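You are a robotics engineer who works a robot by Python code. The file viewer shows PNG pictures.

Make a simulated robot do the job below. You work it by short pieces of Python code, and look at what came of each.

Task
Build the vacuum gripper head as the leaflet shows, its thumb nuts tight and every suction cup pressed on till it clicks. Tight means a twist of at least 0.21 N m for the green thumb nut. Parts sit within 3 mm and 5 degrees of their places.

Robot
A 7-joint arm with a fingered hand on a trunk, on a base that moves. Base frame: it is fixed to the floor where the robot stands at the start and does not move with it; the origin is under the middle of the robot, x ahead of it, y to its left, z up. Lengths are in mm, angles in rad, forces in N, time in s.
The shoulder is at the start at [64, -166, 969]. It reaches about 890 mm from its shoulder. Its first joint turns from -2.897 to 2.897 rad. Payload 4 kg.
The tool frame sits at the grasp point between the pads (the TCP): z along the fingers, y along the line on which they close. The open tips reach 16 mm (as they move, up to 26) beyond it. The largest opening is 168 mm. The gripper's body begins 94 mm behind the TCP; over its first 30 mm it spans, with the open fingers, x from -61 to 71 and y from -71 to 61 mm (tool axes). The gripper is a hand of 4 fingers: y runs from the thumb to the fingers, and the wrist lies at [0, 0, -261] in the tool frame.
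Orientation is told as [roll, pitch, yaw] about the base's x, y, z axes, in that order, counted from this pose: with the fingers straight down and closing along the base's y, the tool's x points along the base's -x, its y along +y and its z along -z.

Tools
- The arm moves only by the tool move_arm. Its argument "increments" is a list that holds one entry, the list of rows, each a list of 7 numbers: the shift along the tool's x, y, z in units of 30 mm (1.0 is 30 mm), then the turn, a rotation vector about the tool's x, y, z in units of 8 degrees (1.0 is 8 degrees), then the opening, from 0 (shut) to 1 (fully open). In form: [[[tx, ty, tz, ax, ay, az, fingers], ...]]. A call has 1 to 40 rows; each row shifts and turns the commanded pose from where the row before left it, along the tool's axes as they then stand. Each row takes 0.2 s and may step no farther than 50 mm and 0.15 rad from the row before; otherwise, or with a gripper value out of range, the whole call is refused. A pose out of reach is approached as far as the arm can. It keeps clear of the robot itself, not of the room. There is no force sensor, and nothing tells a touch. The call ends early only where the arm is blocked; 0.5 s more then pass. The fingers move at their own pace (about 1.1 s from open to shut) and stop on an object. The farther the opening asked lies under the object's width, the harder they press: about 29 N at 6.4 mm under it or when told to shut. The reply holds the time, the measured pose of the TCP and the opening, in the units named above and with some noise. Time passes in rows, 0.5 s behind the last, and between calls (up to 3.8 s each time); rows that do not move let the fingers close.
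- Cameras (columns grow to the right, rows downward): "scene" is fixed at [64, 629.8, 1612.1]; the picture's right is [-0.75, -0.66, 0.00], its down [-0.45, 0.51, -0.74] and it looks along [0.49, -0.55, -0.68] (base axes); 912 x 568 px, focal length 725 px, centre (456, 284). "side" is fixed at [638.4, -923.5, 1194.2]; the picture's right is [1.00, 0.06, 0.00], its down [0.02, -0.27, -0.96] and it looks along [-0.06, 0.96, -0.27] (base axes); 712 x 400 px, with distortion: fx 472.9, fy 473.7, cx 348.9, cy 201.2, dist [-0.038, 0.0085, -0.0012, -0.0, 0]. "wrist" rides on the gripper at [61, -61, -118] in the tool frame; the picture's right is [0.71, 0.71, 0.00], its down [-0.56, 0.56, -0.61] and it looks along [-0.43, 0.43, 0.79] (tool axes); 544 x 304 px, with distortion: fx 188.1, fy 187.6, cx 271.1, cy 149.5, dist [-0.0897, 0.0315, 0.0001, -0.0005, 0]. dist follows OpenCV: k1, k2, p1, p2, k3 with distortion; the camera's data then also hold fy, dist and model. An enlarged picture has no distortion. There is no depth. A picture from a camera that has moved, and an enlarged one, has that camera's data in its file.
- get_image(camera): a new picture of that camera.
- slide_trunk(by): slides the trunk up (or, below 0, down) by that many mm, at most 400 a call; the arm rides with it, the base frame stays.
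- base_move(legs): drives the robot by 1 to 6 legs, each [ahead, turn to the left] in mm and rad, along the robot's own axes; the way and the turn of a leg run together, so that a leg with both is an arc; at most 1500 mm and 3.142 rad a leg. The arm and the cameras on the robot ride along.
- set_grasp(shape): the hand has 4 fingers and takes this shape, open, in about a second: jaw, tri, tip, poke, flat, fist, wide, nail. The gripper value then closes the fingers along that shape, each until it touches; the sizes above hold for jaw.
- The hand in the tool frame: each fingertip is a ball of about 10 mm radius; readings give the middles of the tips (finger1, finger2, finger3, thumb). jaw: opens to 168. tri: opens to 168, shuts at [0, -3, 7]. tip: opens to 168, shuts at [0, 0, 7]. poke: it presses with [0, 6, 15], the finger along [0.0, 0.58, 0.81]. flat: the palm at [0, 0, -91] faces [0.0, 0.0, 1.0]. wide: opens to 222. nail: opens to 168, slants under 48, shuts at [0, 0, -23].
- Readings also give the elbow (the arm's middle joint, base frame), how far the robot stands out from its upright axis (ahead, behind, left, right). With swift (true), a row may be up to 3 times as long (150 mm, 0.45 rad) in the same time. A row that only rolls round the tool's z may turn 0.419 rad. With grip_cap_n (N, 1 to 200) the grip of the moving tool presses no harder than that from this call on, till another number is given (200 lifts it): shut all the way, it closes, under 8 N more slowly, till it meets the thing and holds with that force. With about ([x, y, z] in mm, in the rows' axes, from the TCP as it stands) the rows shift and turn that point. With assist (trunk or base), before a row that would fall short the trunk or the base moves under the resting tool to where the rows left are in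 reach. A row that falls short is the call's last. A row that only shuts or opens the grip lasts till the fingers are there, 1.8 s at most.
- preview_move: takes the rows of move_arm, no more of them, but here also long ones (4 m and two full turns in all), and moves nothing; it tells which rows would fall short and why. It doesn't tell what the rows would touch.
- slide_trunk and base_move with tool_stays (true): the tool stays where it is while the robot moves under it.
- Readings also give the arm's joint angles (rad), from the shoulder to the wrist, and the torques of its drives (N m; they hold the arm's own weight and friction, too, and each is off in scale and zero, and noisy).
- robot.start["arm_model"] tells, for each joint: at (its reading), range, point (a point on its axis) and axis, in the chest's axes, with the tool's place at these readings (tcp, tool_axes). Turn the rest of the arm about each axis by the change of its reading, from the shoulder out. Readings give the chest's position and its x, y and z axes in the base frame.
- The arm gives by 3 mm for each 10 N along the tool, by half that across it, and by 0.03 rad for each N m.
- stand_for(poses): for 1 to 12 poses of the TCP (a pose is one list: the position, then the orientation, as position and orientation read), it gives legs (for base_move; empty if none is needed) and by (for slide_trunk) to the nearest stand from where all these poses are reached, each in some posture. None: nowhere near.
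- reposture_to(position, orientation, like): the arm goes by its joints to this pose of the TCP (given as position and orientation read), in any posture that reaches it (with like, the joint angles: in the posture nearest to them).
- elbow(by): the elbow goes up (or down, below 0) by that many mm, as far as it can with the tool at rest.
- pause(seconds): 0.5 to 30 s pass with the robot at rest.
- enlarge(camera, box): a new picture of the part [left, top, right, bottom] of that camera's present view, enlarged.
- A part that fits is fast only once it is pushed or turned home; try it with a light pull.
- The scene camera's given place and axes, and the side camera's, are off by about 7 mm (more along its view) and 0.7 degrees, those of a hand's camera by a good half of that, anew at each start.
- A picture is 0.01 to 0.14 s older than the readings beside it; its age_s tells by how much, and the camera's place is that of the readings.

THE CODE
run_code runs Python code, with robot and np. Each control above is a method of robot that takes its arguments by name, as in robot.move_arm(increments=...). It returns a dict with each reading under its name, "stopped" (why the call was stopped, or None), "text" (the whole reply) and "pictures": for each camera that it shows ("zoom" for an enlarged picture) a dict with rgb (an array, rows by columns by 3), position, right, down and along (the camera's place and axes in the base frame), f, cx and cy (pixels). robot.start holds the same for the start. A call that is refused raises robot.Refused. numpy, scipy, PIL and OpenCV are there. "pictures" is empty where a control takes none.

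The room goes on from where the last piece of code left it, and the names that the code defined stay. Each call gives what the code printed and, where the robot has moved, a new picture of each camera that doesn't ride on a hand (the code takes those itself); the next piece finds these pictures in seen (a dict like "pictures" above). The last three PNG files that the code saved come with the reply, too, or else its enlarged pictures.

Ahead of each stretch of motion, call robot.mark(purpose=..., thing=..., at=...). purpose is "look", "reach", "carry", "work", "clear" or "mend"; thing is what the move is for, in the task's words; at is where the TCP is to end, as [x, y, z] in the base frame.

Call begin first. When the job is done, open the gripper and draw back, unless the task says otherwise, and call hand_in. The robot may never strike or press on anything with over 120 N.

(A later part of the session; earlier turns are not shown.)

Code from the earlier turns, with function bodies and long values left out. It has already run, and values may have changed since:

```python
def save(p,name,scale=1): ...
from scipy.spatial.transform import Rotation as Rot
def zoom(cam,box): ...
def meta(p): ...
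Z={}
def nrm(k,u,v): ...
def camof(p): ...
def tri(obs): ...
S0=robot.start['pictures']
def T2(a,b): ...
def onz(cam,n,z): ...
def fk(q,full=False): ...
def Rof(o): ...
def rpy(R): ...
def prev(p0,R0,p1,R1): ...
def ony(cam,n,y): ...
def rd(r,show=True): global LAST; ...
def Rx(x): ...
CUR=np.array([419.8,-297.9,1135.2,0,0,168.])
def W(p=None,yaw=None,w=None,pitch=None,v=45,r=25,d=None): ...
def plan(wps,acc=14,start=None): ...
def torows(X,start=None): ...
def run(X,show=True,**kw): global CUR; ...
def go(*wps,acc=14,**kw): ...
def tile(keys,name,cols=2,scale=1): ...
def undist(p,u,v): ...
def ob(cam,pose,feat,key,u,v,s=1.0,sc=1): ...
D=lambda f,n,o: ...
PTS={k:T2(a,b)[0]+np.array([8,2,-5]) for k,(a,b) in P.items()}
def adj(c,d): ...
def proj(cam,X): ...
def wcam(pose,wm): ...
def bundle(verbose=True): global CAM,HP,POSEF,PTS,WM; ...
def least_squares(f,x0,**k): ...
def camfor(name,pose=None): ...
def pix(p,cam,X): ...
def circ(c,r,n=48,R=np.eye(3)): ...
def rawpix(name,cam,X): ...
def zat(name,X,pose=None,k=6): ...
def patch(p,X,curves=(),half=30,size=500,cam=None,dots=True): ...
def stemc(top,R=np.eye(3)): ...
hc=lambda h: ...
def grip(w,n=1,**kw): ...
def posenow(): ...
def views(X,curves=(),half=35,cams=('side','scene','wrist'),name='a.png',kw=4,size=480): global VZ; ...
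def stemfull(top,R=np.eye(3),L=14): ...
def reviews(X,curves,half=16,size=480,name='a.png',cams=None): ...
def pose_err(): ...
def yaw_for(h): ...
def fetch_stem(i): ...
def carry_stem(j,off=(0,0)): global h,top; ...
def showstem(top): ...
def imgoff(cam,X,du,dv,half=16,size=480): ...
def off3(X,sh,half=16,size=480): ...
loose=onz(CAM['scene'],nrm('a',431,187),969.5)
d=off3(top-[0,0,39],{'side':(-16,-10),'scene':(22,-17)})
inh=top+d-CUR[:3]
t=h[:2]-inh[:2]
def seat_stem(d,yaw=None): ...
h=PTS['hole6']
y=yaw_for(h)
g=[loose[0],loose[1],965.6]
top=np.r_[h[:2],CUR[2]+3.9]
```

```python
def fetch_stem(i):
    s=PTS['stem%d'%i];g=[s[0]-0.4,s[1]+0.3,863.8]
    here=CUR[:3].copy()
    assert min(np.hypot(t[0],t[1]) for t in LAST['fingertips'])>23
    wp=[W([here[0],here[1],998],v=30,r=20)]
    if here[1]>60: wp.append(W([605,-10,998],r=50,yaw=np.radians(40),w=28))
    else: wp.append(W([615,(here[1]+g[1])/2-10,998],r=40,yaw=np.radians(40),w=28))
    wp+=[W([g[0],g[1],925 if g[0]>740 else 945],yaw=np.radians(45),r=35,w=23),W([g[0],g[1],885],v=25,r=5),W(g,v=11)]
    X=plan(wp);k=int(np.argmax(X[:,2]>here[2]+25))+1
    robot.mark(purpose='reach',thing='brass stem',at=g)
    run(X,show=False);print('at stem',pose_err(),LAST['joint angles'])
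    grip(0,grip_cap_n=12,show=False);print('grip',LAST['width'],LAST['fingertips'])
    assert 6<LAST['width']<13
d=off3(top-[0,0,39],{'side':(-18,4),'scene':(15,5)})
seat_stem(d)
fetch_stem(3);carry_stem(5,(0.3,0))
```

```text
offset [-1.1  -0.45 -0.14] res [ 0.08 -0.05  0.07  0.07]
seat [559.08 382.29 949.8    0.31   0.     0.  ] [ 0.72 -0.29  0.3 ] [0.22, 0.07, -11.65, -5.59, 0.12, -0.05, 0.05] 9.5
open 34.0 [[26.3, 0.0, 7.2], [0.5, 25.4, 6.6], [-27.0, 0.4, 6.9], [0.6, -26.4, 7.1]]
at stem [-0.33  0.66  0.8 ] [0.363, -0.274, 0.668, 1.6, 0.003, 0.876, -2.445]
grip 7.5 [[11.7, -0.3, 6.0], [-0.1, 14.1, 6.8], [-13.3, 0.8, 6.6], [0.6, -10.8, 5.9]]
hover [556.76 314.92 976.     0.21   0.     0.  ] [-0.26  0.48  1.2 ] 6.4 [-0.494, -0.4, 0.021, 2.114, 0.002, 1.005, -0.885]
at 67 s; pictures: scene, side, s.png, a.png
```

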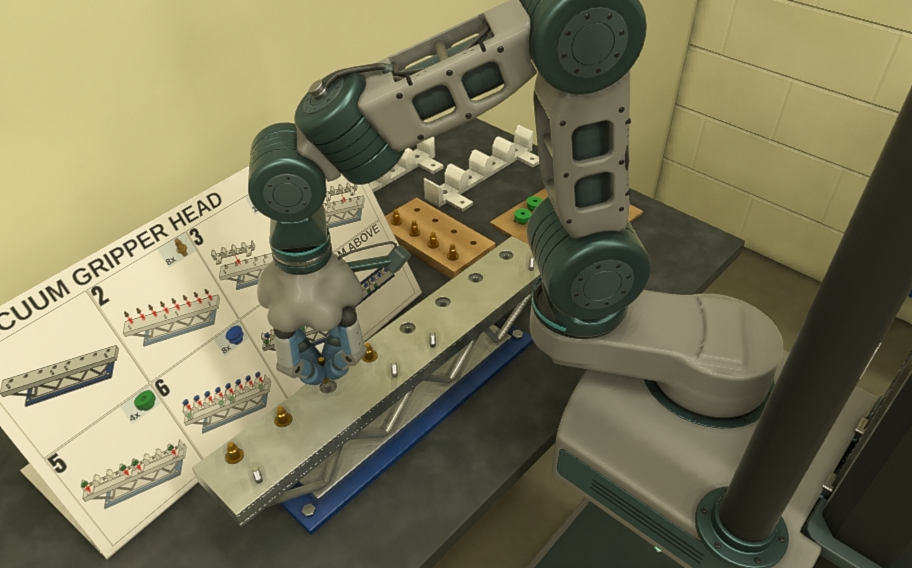

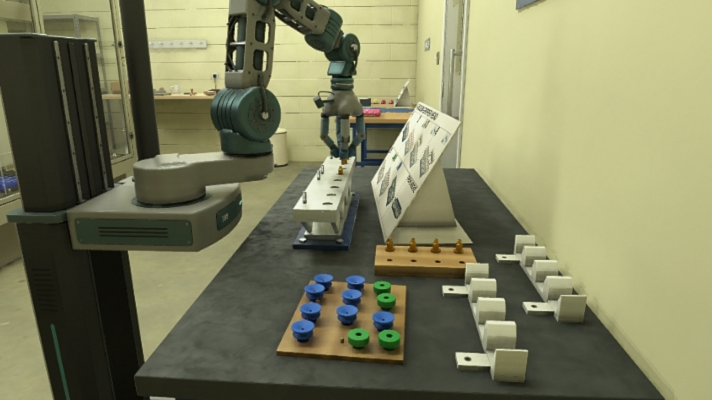

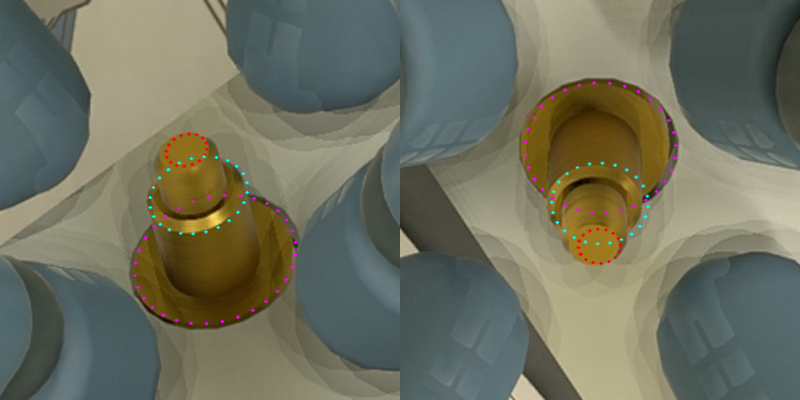

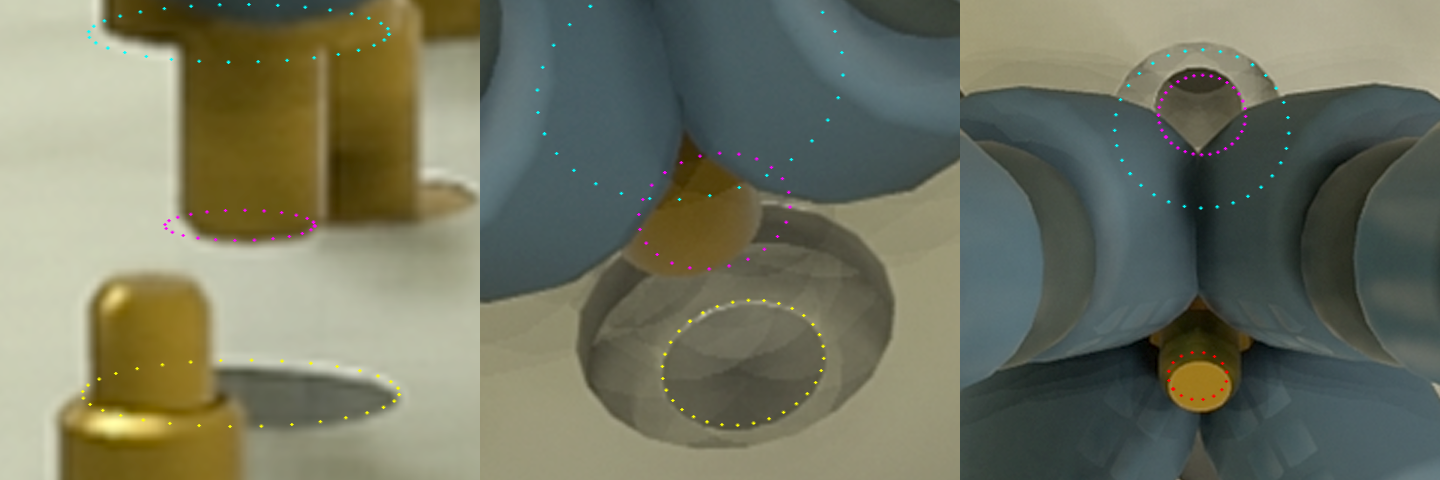

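```python
def fetch_stem(i):
    s=PTS['stem%d'%i];g=[s[0]-0.4,s[1]+0.3,863.8]
    here=CUR[:3].copy()
    assert min(np.hypot(t[0],t[1]) for t in LAST['fingertips'])>23
    wp=[W([here[0],here[1],998],v=30,r=20)]
    wp.append(W([612,-35 if here[1]>0 else -35,998],r=50,yaw=np.radians(42),w=28))
    wp+=[W([g[0],g[1]-3,925 if g[0]>740 else 945],yaw=np.radians(45),r=35,w=23),W([g[0],g[1],885],v=25,r=5),W(g,v=11)]
    X=plan(wp)
    robot.mark(purpose='reach',thing='brass stem',at=g)
    run(X,show=False);print('at stem',pose_err(),LAST['joint angles'])
    grip(0,grip_cap_n=12,show=False);print('grip',LAST['width'],LAST['fingertips'])
    assert 6<LAST['width']<13
def carry_stem(j,off=(0,0)):
    global top,h
    h=PTS['hole%d'%j];t=h[:2]+off;y=yaw_for(h)
    wp=[W(d=[0,0,50],v=24,r=15),W([618,-35,1000],r=50,yaw=np.radians(35)),W([t[0],t[1],1000],yaw=y,r=25),W([t[0],t[1],976],v=15)]
    robot.mark(purpose='carry',thing='brass stem',at=[t[0],t[1],976])
    go(*wp,show=False);print('hover',CUR,pose_err(),LAST['width'],LAST['joint angles'])
    top=np.r_[h[:2],CUR[2]+3.9]
    for c in ('side','scene','wrist'): VZ[c]=zat(c,top-[0,0,28],posenow(),k=4 if c=='wrist' else 6)
    showstem(top)
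d=off3(top-[0,0,39],{'side':(14,-4),'scene':(-27,7)})
seat_stem(d)
fetch_stem(4);carry_stem(3)
```

```text
offset [ 0.86  1.58 -0.02] res [ 0.03 -0.02  0.03  0.03]
seat [555.9  313.33 949.8    0.21   0.     0.  ] [-0.6  -0.03  1.2 ] [-0.14, -0.05, -9.1, -5.31, -0.03, 0.05, 0.04] 6.5
open 35.0 [[25.3, -0.3, 7.3], [0.0, 26.1, 6.8], [-27.0, -0.5, 6.2], [0.2, -27.1, 6.8]]
at stem [0.26 0.74 1.5 ] [0.363, -0.41, 0.278, 2.262, -0.003, 0.604, -2.304]
grip 10.4 [[12.8, 0.0, 6.3], [0.0, 13.3, 6.1], [-12.2, -0.2, 6.1], [0.5, -12.7, 5.6]]
hover [553.38 181.01 976.     0.04   0.     0.  ] [ 0.52 -0.81  0.5 ] 10.4 [-0.309, -0.333, -0.302, 2.436, 0.005, 1.005, -0.967]
at 79 s; pictures: scene, side, s.png, a.png
```

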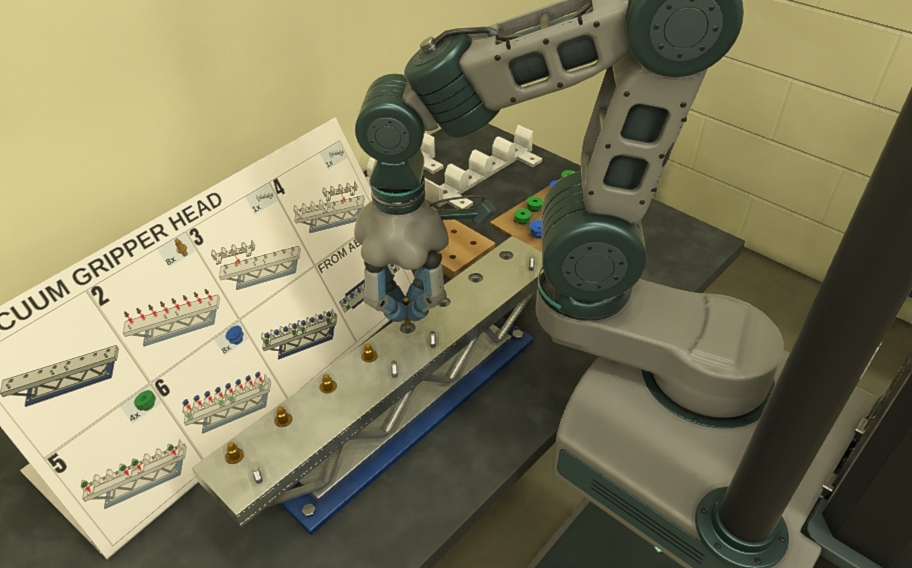

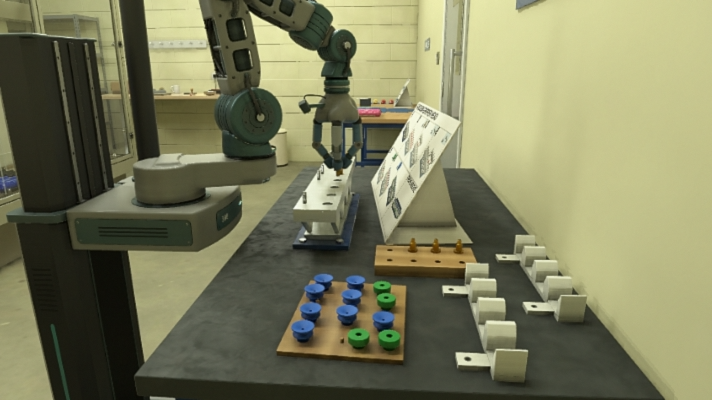

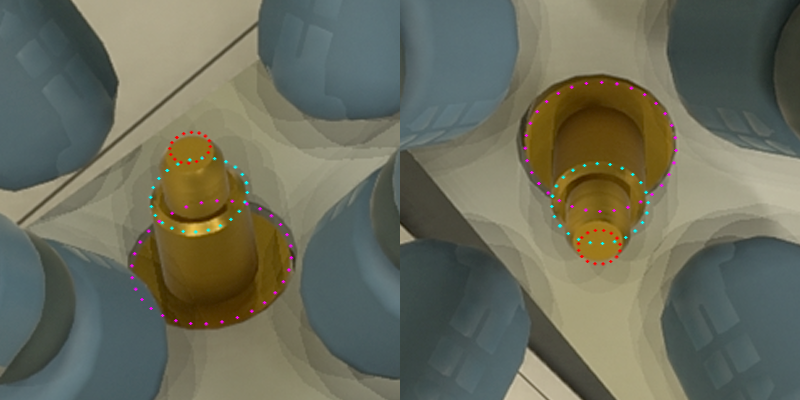

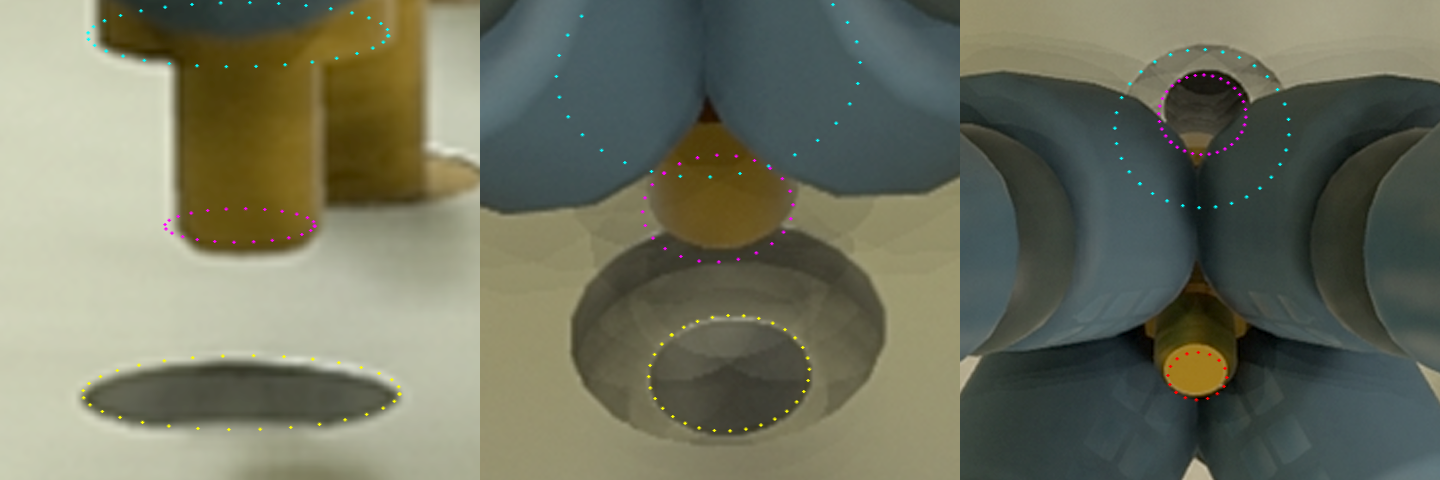

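```python
d=off3(top-[0,0,39],{'side':(10,5),'scene':(1,-14)})
seat_stem(d,yaw=np.radians(32))
fetch_stem(5);carry_stem(2)
```

```text
offset [ 0.82 -1.01 -0.06] res [ 0.07 -0.04  0.06  0.05]
seat [552.56 182.02 949.8    0.56   0.     0.  ] [ 0.94 -0.22  1.7 ] [-0.18, -0.08, -4.58, -5.07, 0.04, -0.1, 0.11] 10.3
open 33.7 [[25.1, -0.4, 6.6], [0.3, 26.5, 5.7], [-26.9, -0.7, 6.5], [0.1, -26.0, 7.2]]
at stem [ 2.06 -0.07 -0.1 ] [0.353, -0.386, 0.407, 2.058, -0.003, 0.682, -2.323]
grip 7.6 [[12.8, -0.1, 6.7], [-0.6, 13.9, 6.8], [-12.6, -0.4, 6.6], [-0.1, -11.4, 5.7]]
hover [551.84 114.04 976.    -0.03   0.     0.  ] [ 0.46  0.46 -0.6 ] 7.7 [-0.169, -0.3, -0.424, 2.534, -0.003, 1.033, -1.068]
at 92 s; pictures: scene, side, s.png, a.png
```

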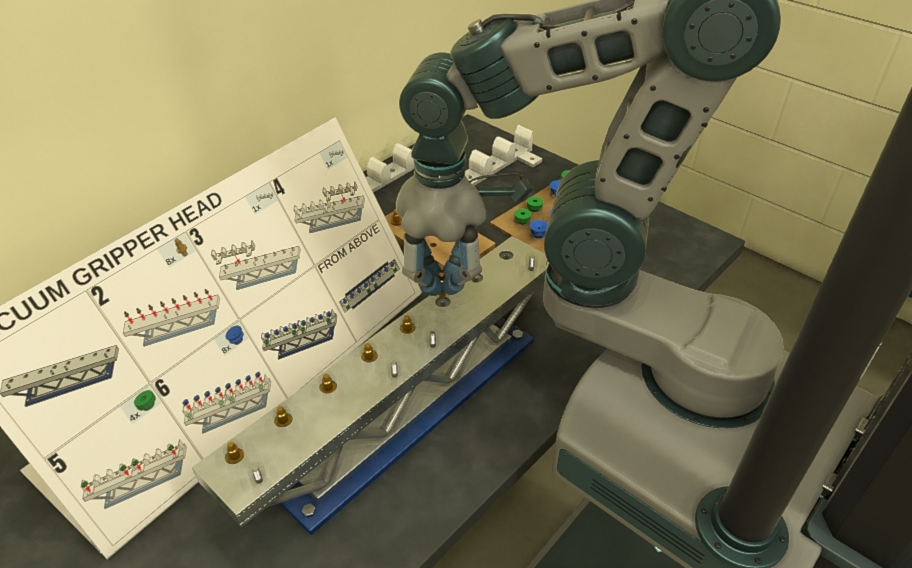

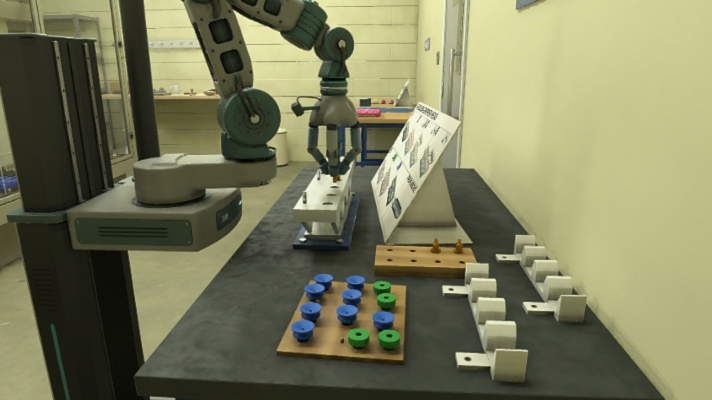

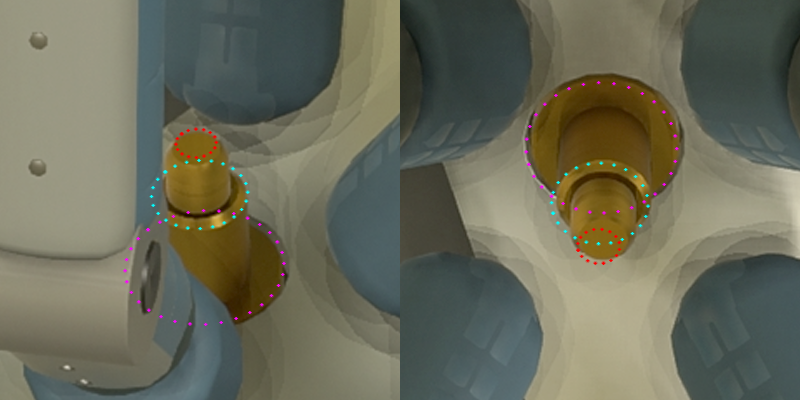

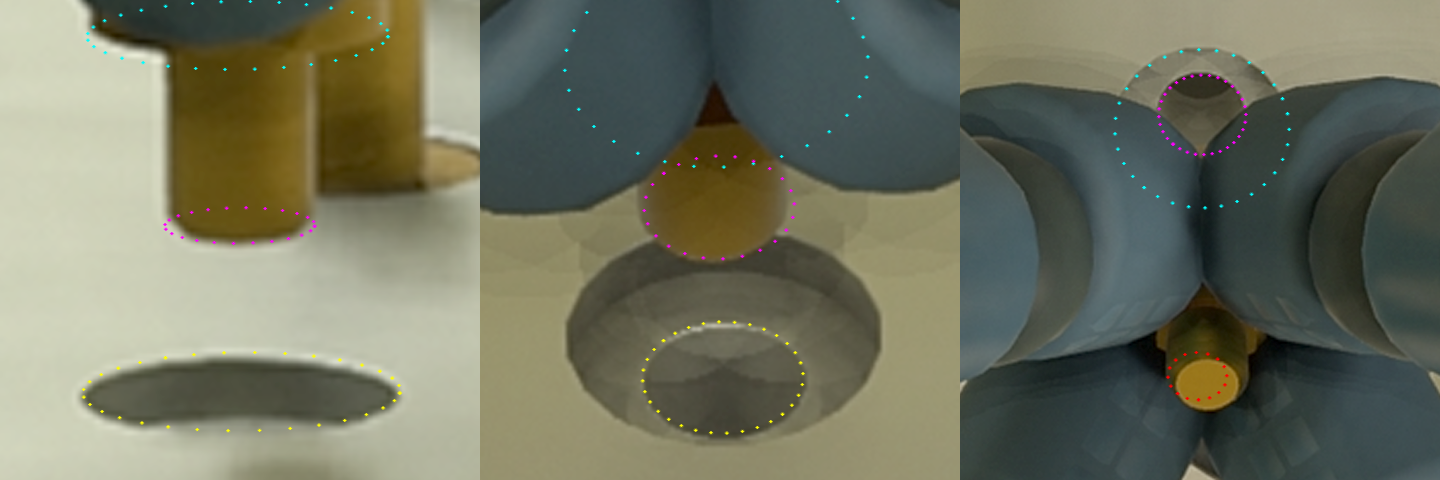

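```python
d=off3(top-[0,0,39],{'side':(2,-4),'scene':(-6,1)})
def pv(*wps):
    X=plan(wps);out=robot.preview_move(increments=[torows(X[:40])])['text'].split('\n')[0];print(len(X),out)
pv(W(d=[0,0,-27],v=6))
for j in (1,0):
    hh=PTS['hole%d'%j];pv(W([640,-40,1000]),W([hh[0],hh[1],1000]),W([hh[0],hh[1],949],v=10))
pv(W([640,-40,1000]),W([502,-18,1000]),W([502,-18,945],v=10))
```

```text
offset [0.1  0.47 0.17] res [ 0.01 -0.    0.01  0.01]
5 every row is in reach
15 every row is in reach
14 every row is in reach
16 every row is in reach
at 92 s; pictures: scene, side
```

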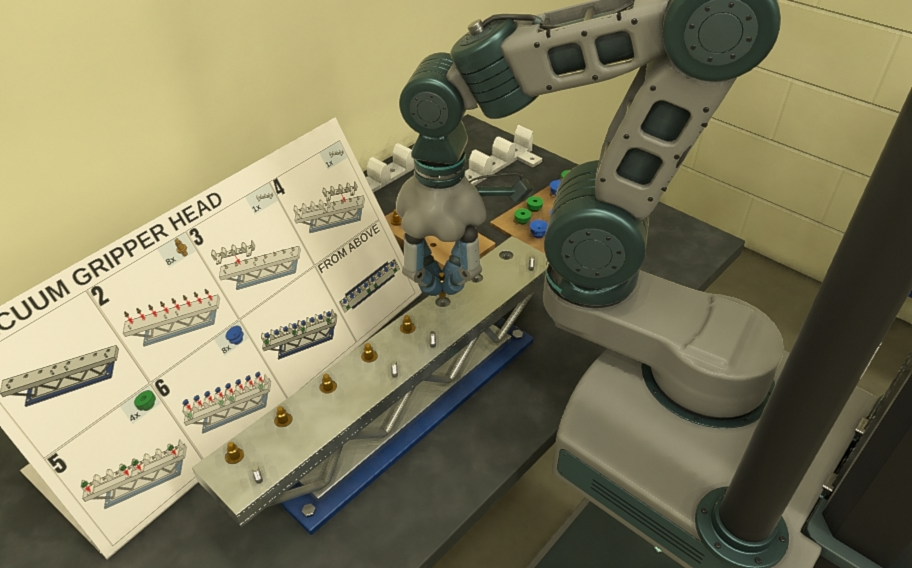

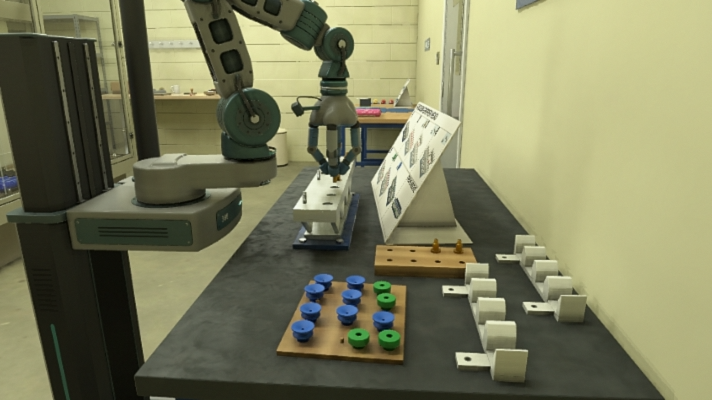

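```python
seat_stem(d)
fetch_stem(6);carry_stem(1)
```

```text
seat [551.73 113.57 949.8   -0.03   0.     0.  ] [1.97 0.03 0.3 ] [0.12, -0.45, -3.85, -5.84, -0.08, 0.0, 0.09] 7.7
open 35.2 [[26.2, 0.0, 6.9], [0.0, 26.8, 6.3], [-26.1, 0.3, 5.2], [0.6, -26.4, 5.7]]
at stem [ 0.09 -0.66  0.5 ] [0.442, -0.506, 0.55, 1.815, 0.002, 0.778, -2.292]
grip 9.0 [[12.5, 0.0, 6.1], [-0.7, 14.4, 5.3], [-12.5, 0.0, 4.6], [-0.1, -11.6, 6.0]]
hover [550.29  47.05 976.    -0.1    0.     0.  ] [-0.29  0.75  0.9 ] 9.0 [0.195, -0.641, -0.445, 2.546, 0.002, 1.04, -1.031]
at 105 s; pictures: scene, side, s.png, a.png
```

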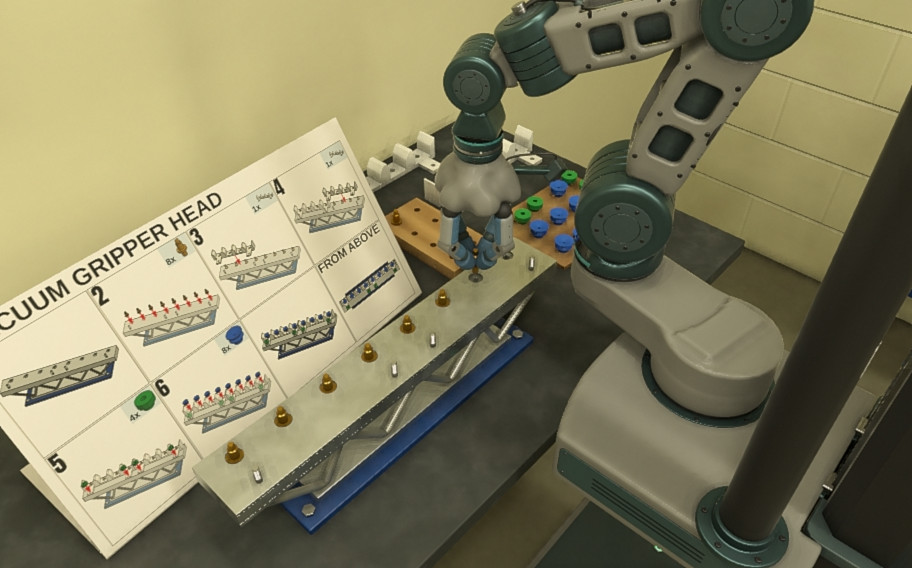

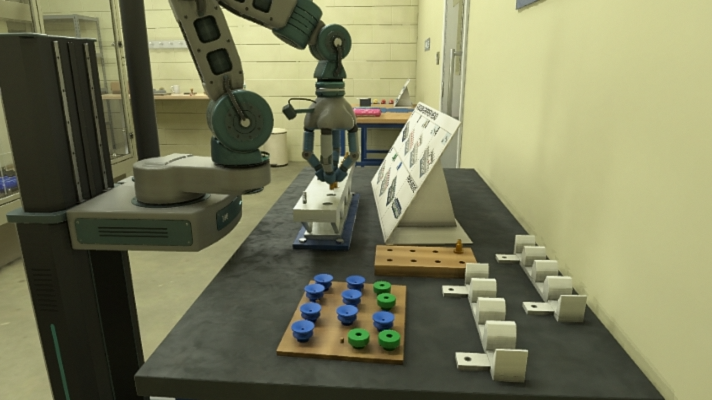

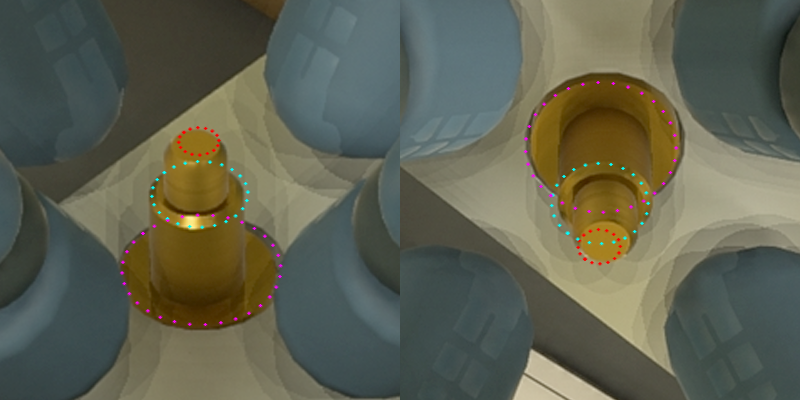

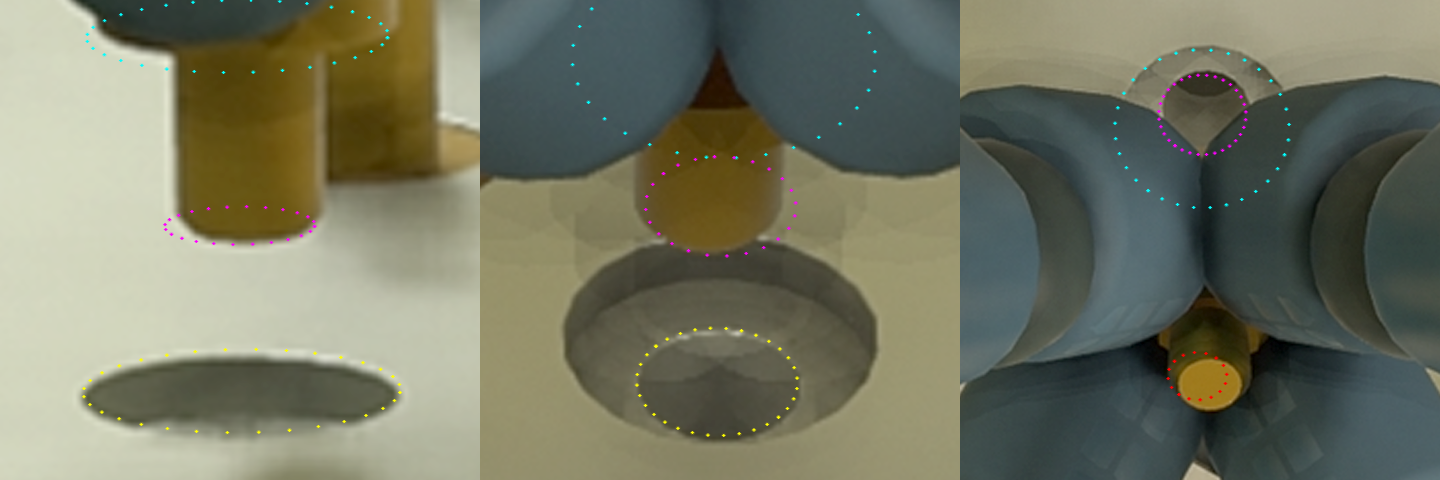

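```python
d=off3(top-[0,0,39],{'side':(10,-5),'scene':(-13,-5)})
seat_stem(d)
fetch_stem(7);carry_stem(0)
```

```text
offset [0.69 0.44 0.27] res [ 0.06 -0.03  0.06  0.04]
seat [549.6   46.61 949.8   -0.1    0.     0.  ] [ 0.8  -0.71  1.2 ] [-0.03, 0.35, -3.13, -5.25, -0.19, -0.12, 0.02] 8.7
open 35.4 [[26.6, 0.0, 5.8], [-0.3, 26.1, 6.4], [-25.2, 0.0, 6.3], [0.2, -27.3, 5.4]]
at stem [0.37 0.16 0.4 ] [0.515, -0.59, 0.712, 1.527, -0.002, 0.904, -2.279]
grip 6.2 [[12.5, 0.1, 6.2], [-0.2, 13.1, 6.6], [-12.4, -0.3, 7.3], [-0.8, -11.7, 6.6]]
hover [548.73 -19.95 976.    -0.15   0.     0.  ] [1.77 0.15 0.1 ] 6.2 [0.653, -1.044, -0.323, 2.452, -0.002, 1.012, -1.03]
at 118 s; pictures: scene, side, s.png, a.png
```

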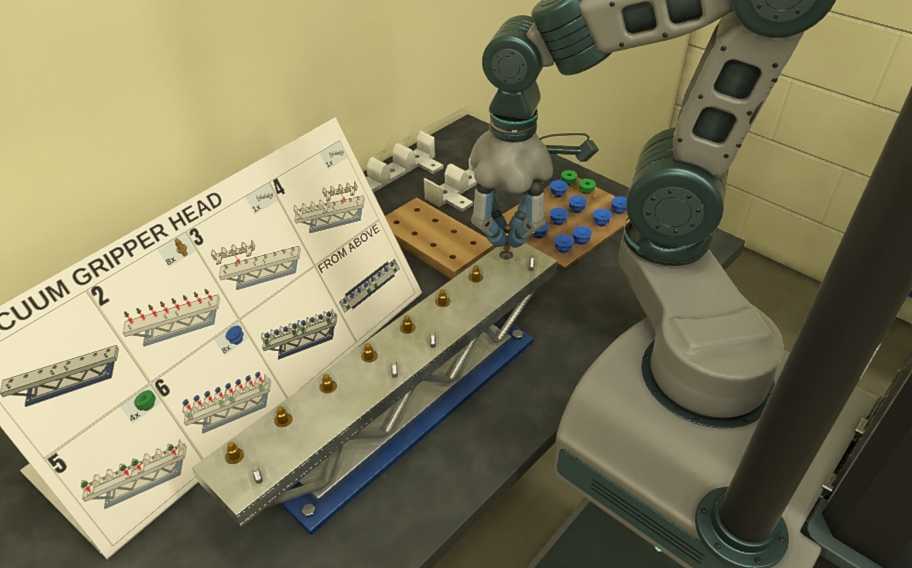

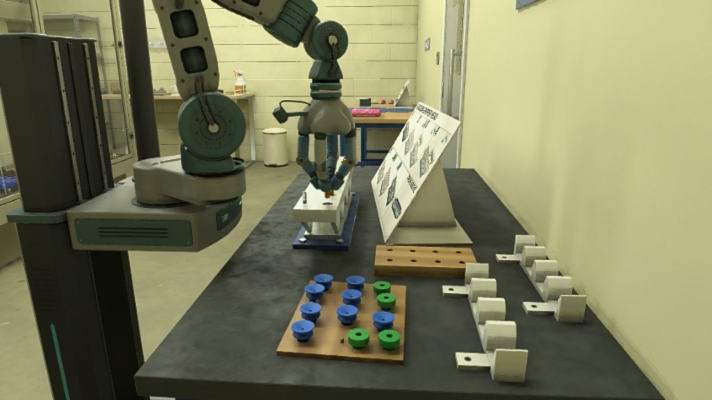

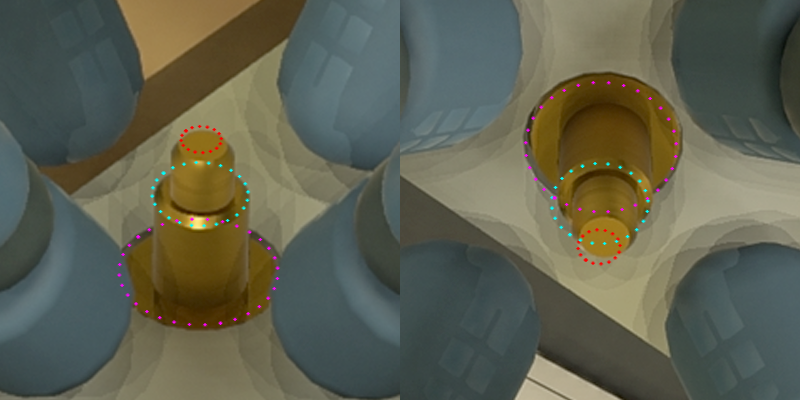

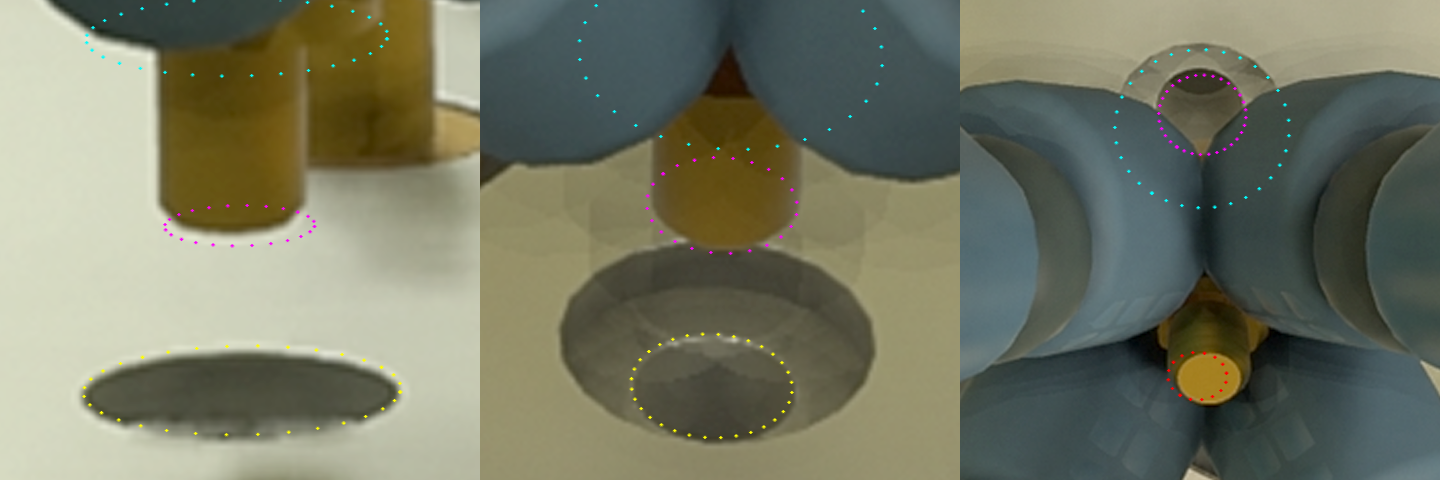

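```python
d=off3(top-[0,0,39],{'side':(-8,-17),'scene':(1,-8)})
seat_stem(d,yaw=np.radians(-36))
Z['a']=zat('side',[812,-300,845],k=4.5);Z['b']=zat('side',[935,-180,845],k=6)
tile(['a','b'],'a.png',1,1.5)
Z['c']=zat('scene',[812,-290,845],k=6);Z['d']=zat('scene',[935,-190,845],k=6)
tile(['c','d'],'b.png',1)
```

```text
offset [-0.46  0.41  1.11] res [ 0.1  -0.05  0.09  0.07]
seat [549.2  -20.36 949.8   -0.63   0.     0.  ] [0.8  1.06 1.7 ] [0.07, -0.1, -6.2, -5.44, -0.13, -0.17, 0.02] 6.6
open 33.9 [[26.2, 0.0, 6.7], [1.3, 25.7, 7.3], [-26.9, 0.3, 6.6], [0.1, -27.2, 6.8]]
at 122 s; pictures: scene, side, s.png, a.png, b.png
```

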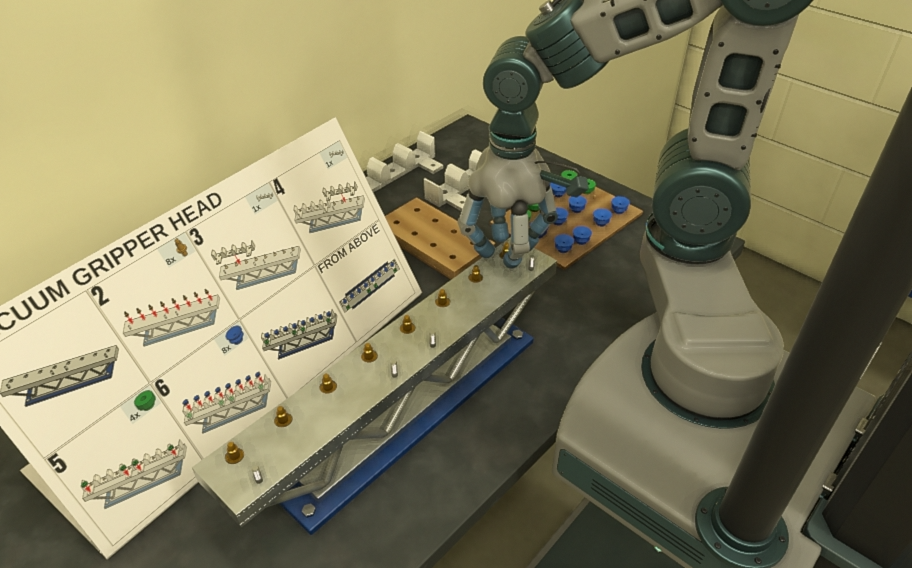

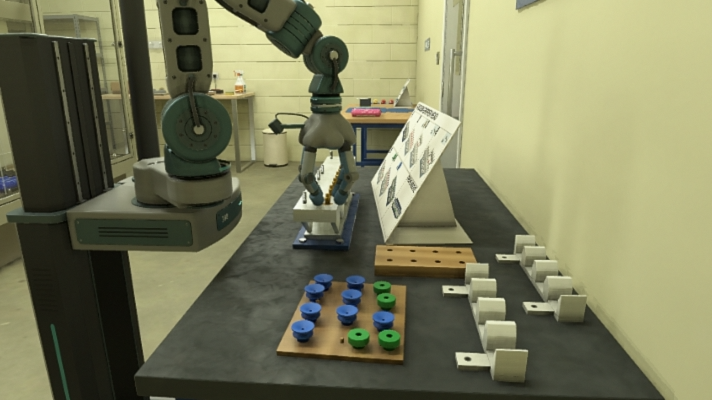

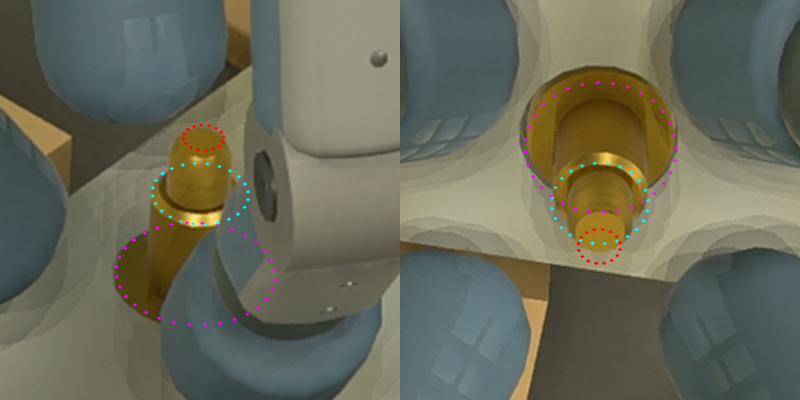

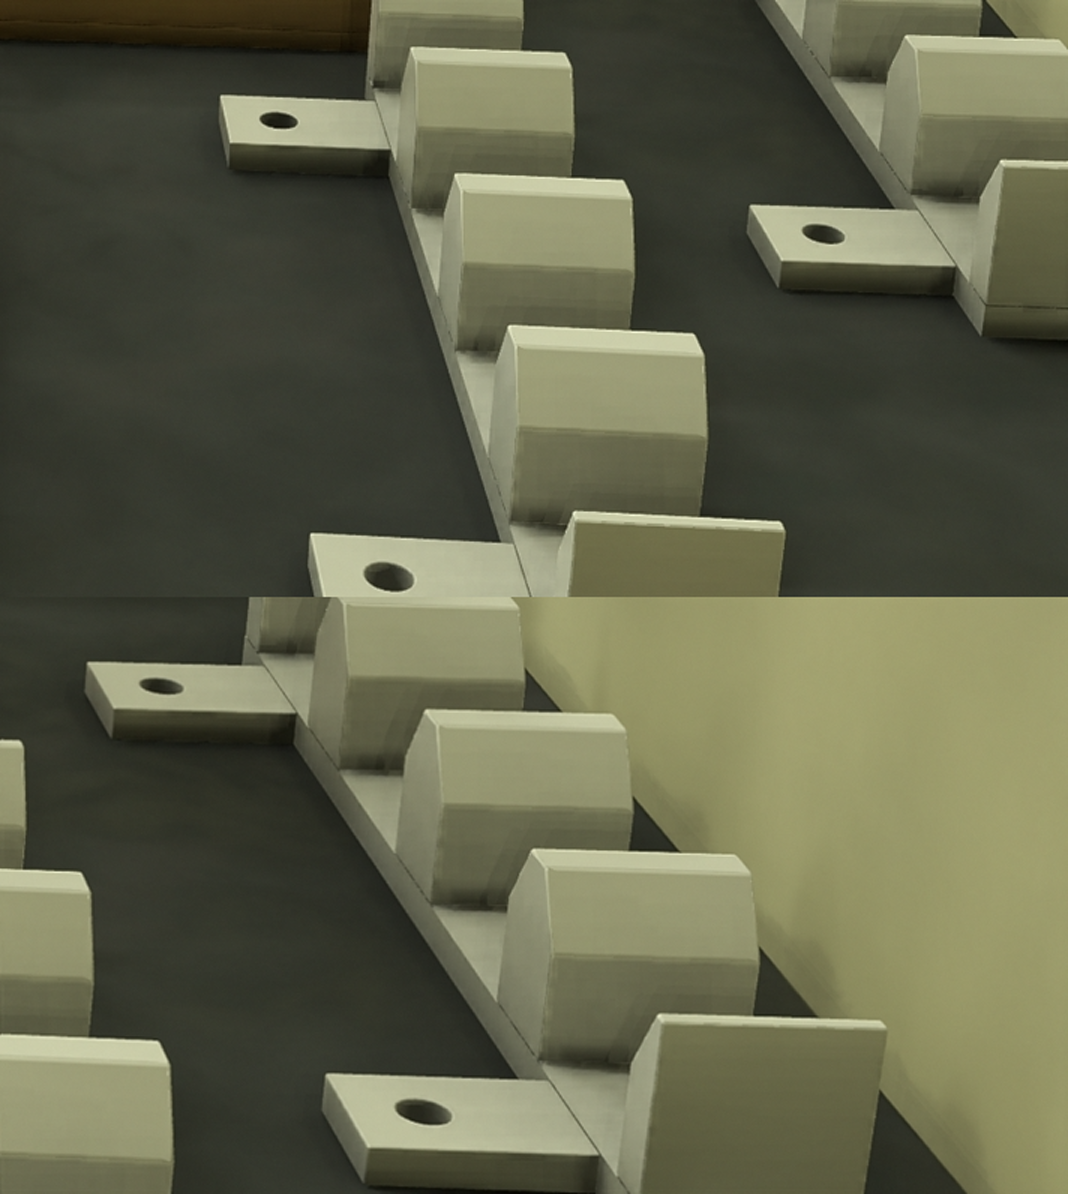

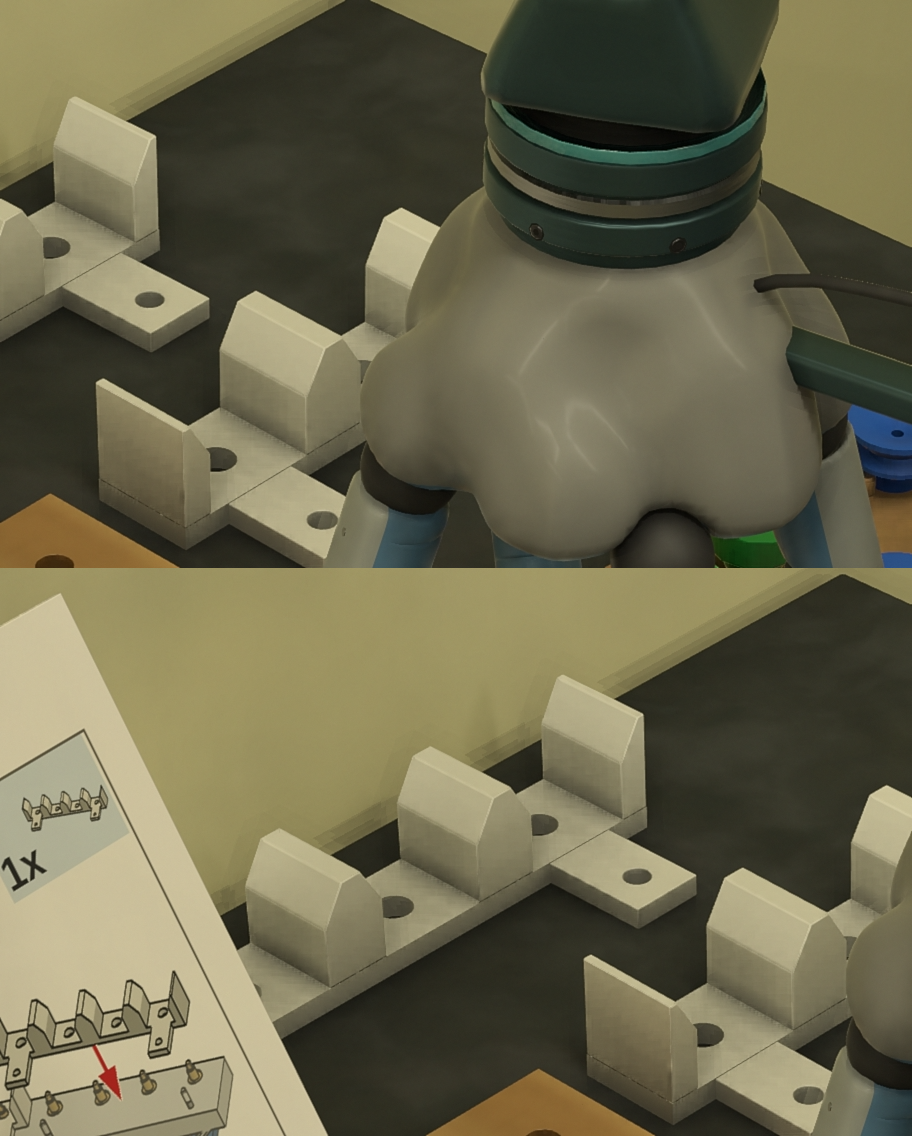

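```python
e2a=onz(CAM['side'],nrm('b',161/1.5,(686-597)/1.5),827.6);e2b=onz(CAM['side'],nrm('b',423/1.5,(1112-597)/1.5),827.6);print(e2a,e2b,PTS['ear2b'],np.linalg.norm(e2a-e2b))
EU=-46.5
def barpose(a,b):
    v=(a-b)[:2];yaw=np.arctan2(-v[0],v[1]);R=Rot.from_euler('z',yaw).as_matrix()
    return ((a+b)/2-R@np.array([EU,0,8]),R,yaw)
B1=barpose(PTS['ear1a'],PTS['ear1b']);B2=barpose(e2a+(PTS['ear2b']-e2b),PTS['ear2b']);print(B1[0],np.degrees(B1[2]),B2[0],np.degrees(B2[2]))
def seg(a,b,n=None):
    a=np.array(a,float);b=np.array(b,float);n=n or max(2,int(np.linalg.norm(b-a)/2.5));return a+(b-a)*np.linspace(0,1,n)[:,None]
def poly(L): return np.vstack([seg(L[i],L[i+1]) for i in range(len(L)-1)])
def barwire(c,R,hw=19,ht=13.5,sh=28,tp=46,tw=5,L=131):
    o=[]
    for v in(-67,0,67):
        for u in(-hw,hw): o.append(poly([(u,v-ht,8),(u,v-ht,sh),(u,v-tw,tp),(u,v+tw,tp),(u,v+ht,sh),(u,v+ht,8)]))
    base=[poly([(-hw,-L,z),(-hw,L,z),(hw,L,z),(hw,-L,z),(-hw,-L,z)]) for z in(0,)]
    for s in(-1,1): base.append(poly([(-hw,s*100.5-13,8),(-60,s*100.5-13,8),(-60,s*100.5+13,8),(-hw,s*100.5+13,8)]))
    hs=[circ([0,v,8],6.5,20) for v in(-100.5,-33.5,33.5,100.5)]+[circ([EU,v,8],4.5,16) for v in(-100.5,100.5)]
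    return [np.vstack(x)@R.T+c for x in(o,base,hs)]
for k,n in(('sc_bars','scene'),('si_bars','side'),('a','side'),('b','side'),('d','scene')): Z[k]['cam']=CAM[n]
tile([patch(Z['sc_bars'],B1[0]+[-10,35,20],barwire(*B1[:2]),100,700),patch(Z['d'],B2[0]+[-10,-50,20],barwire(*B2[:2]),80,700),patch(Z['a'],B1[0]+[-15,0,25],barwire(*B1[:2]),60,700),patch(Z['b'],B2[0]+[-15,0,25],barwire(*B2[:2]),60,700)],'a.png')
```

```text
[902.81 -35.92 827.6 ] [ 898.44 -237.07  827.6 ] [ 898.08 -237.23  827.6 ] 201.190651909362
[ 817.44 -284.9   819.59] -2.331997120856089 [ 946.75 -137.66  819.6 ] -1.2436465915866797
at 122 s; pictures: a.png
```

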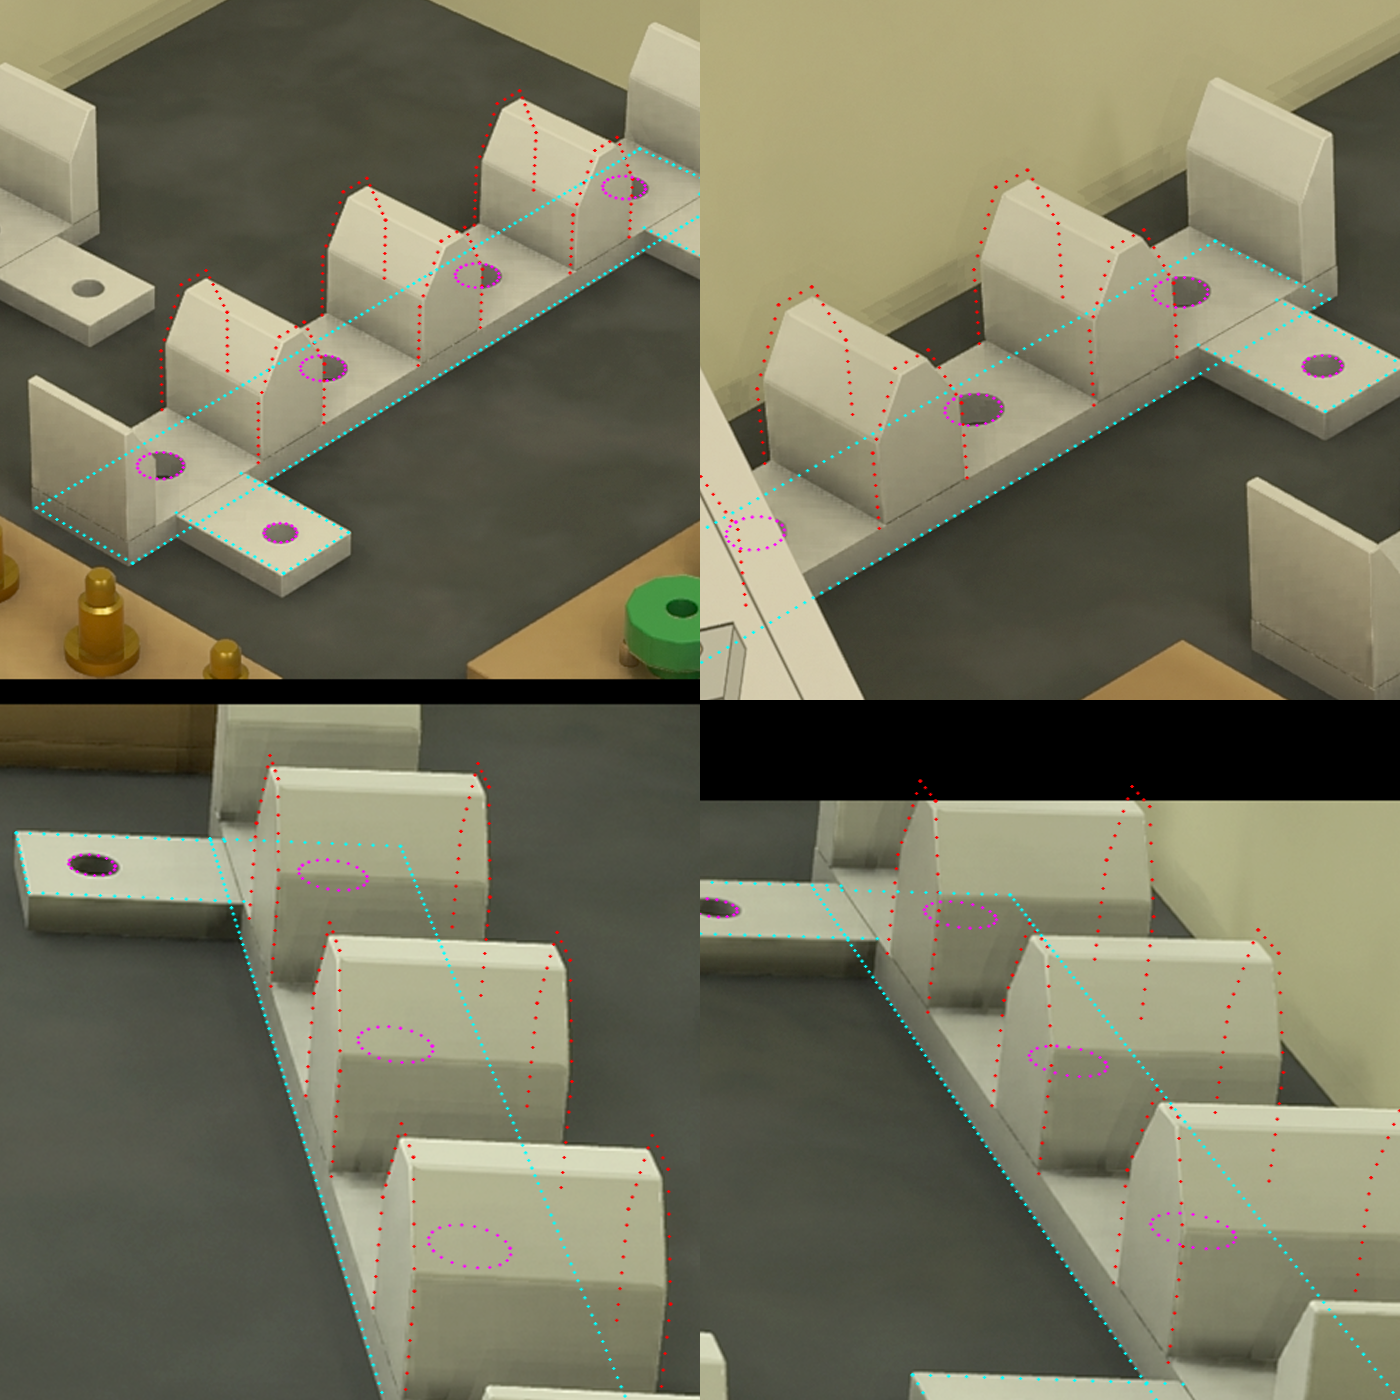

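```python
c0=wcam(POSEF[0],WM)
for u,v in[(100,5),(175,62),(245,117)]: print('wall foot (wrist)',onz(c0,undist(Z['wr'],u/2,v/2),0))
for u,v in[(518,39),(360,140)]: print('table back',onz(CAM['scene'],nrm('sc_bars',u,v),819.6))
for u,v in[(665,399),(474,168)]: print('table back side',onz(CAM['side'],undist(S0['side'],u,v),819.6))
a=onz(CAM['scene'],nrm('sc_rob',628,32),0);b=onz(CAM['scene'],nrm('sc_rob',812,113),0);print('brick foot',a,b)
for u,v in[(273,0),(160,520)]:
    n=nrm('sc_hand0',u,v);C,R=CAM['scene'];dd=R.T@np.r_[n,1];nn=np.cross(b-a,[0,0,1]);print('corner',C+dd*((a-C)@nn)/(dd@nn))
Z['e']=zoom('side',[400,60,712,400]);Z['f']=zoom('wrist',[0,0,544,304])
```

```text
wall foot (wrist) [  991.93 -1182.05     0.  ]
wall foot (wrist) [  997.72 -1028.69     0.  ]
wall foot (wrist) [1006.97 -834.75    0.  ]
table back [ 986.73 -444.64  819.6 ]
table back [ 981.14 -332.7   819.6 ]
table back side [ 987.92 -444.35  819.6 ]
table back side [1019.53  861.22  819.6 ]
brick foot [  608.38 -1480.99    -0.  ] [  235.51 -1483.68     0.  ]
corner [  969.45 -1478.39   712.2 ]
corner [  967.27 -1478.4     46.71]
at 122 s; pictures: 199_zoom.png, 200_zoom.png
```

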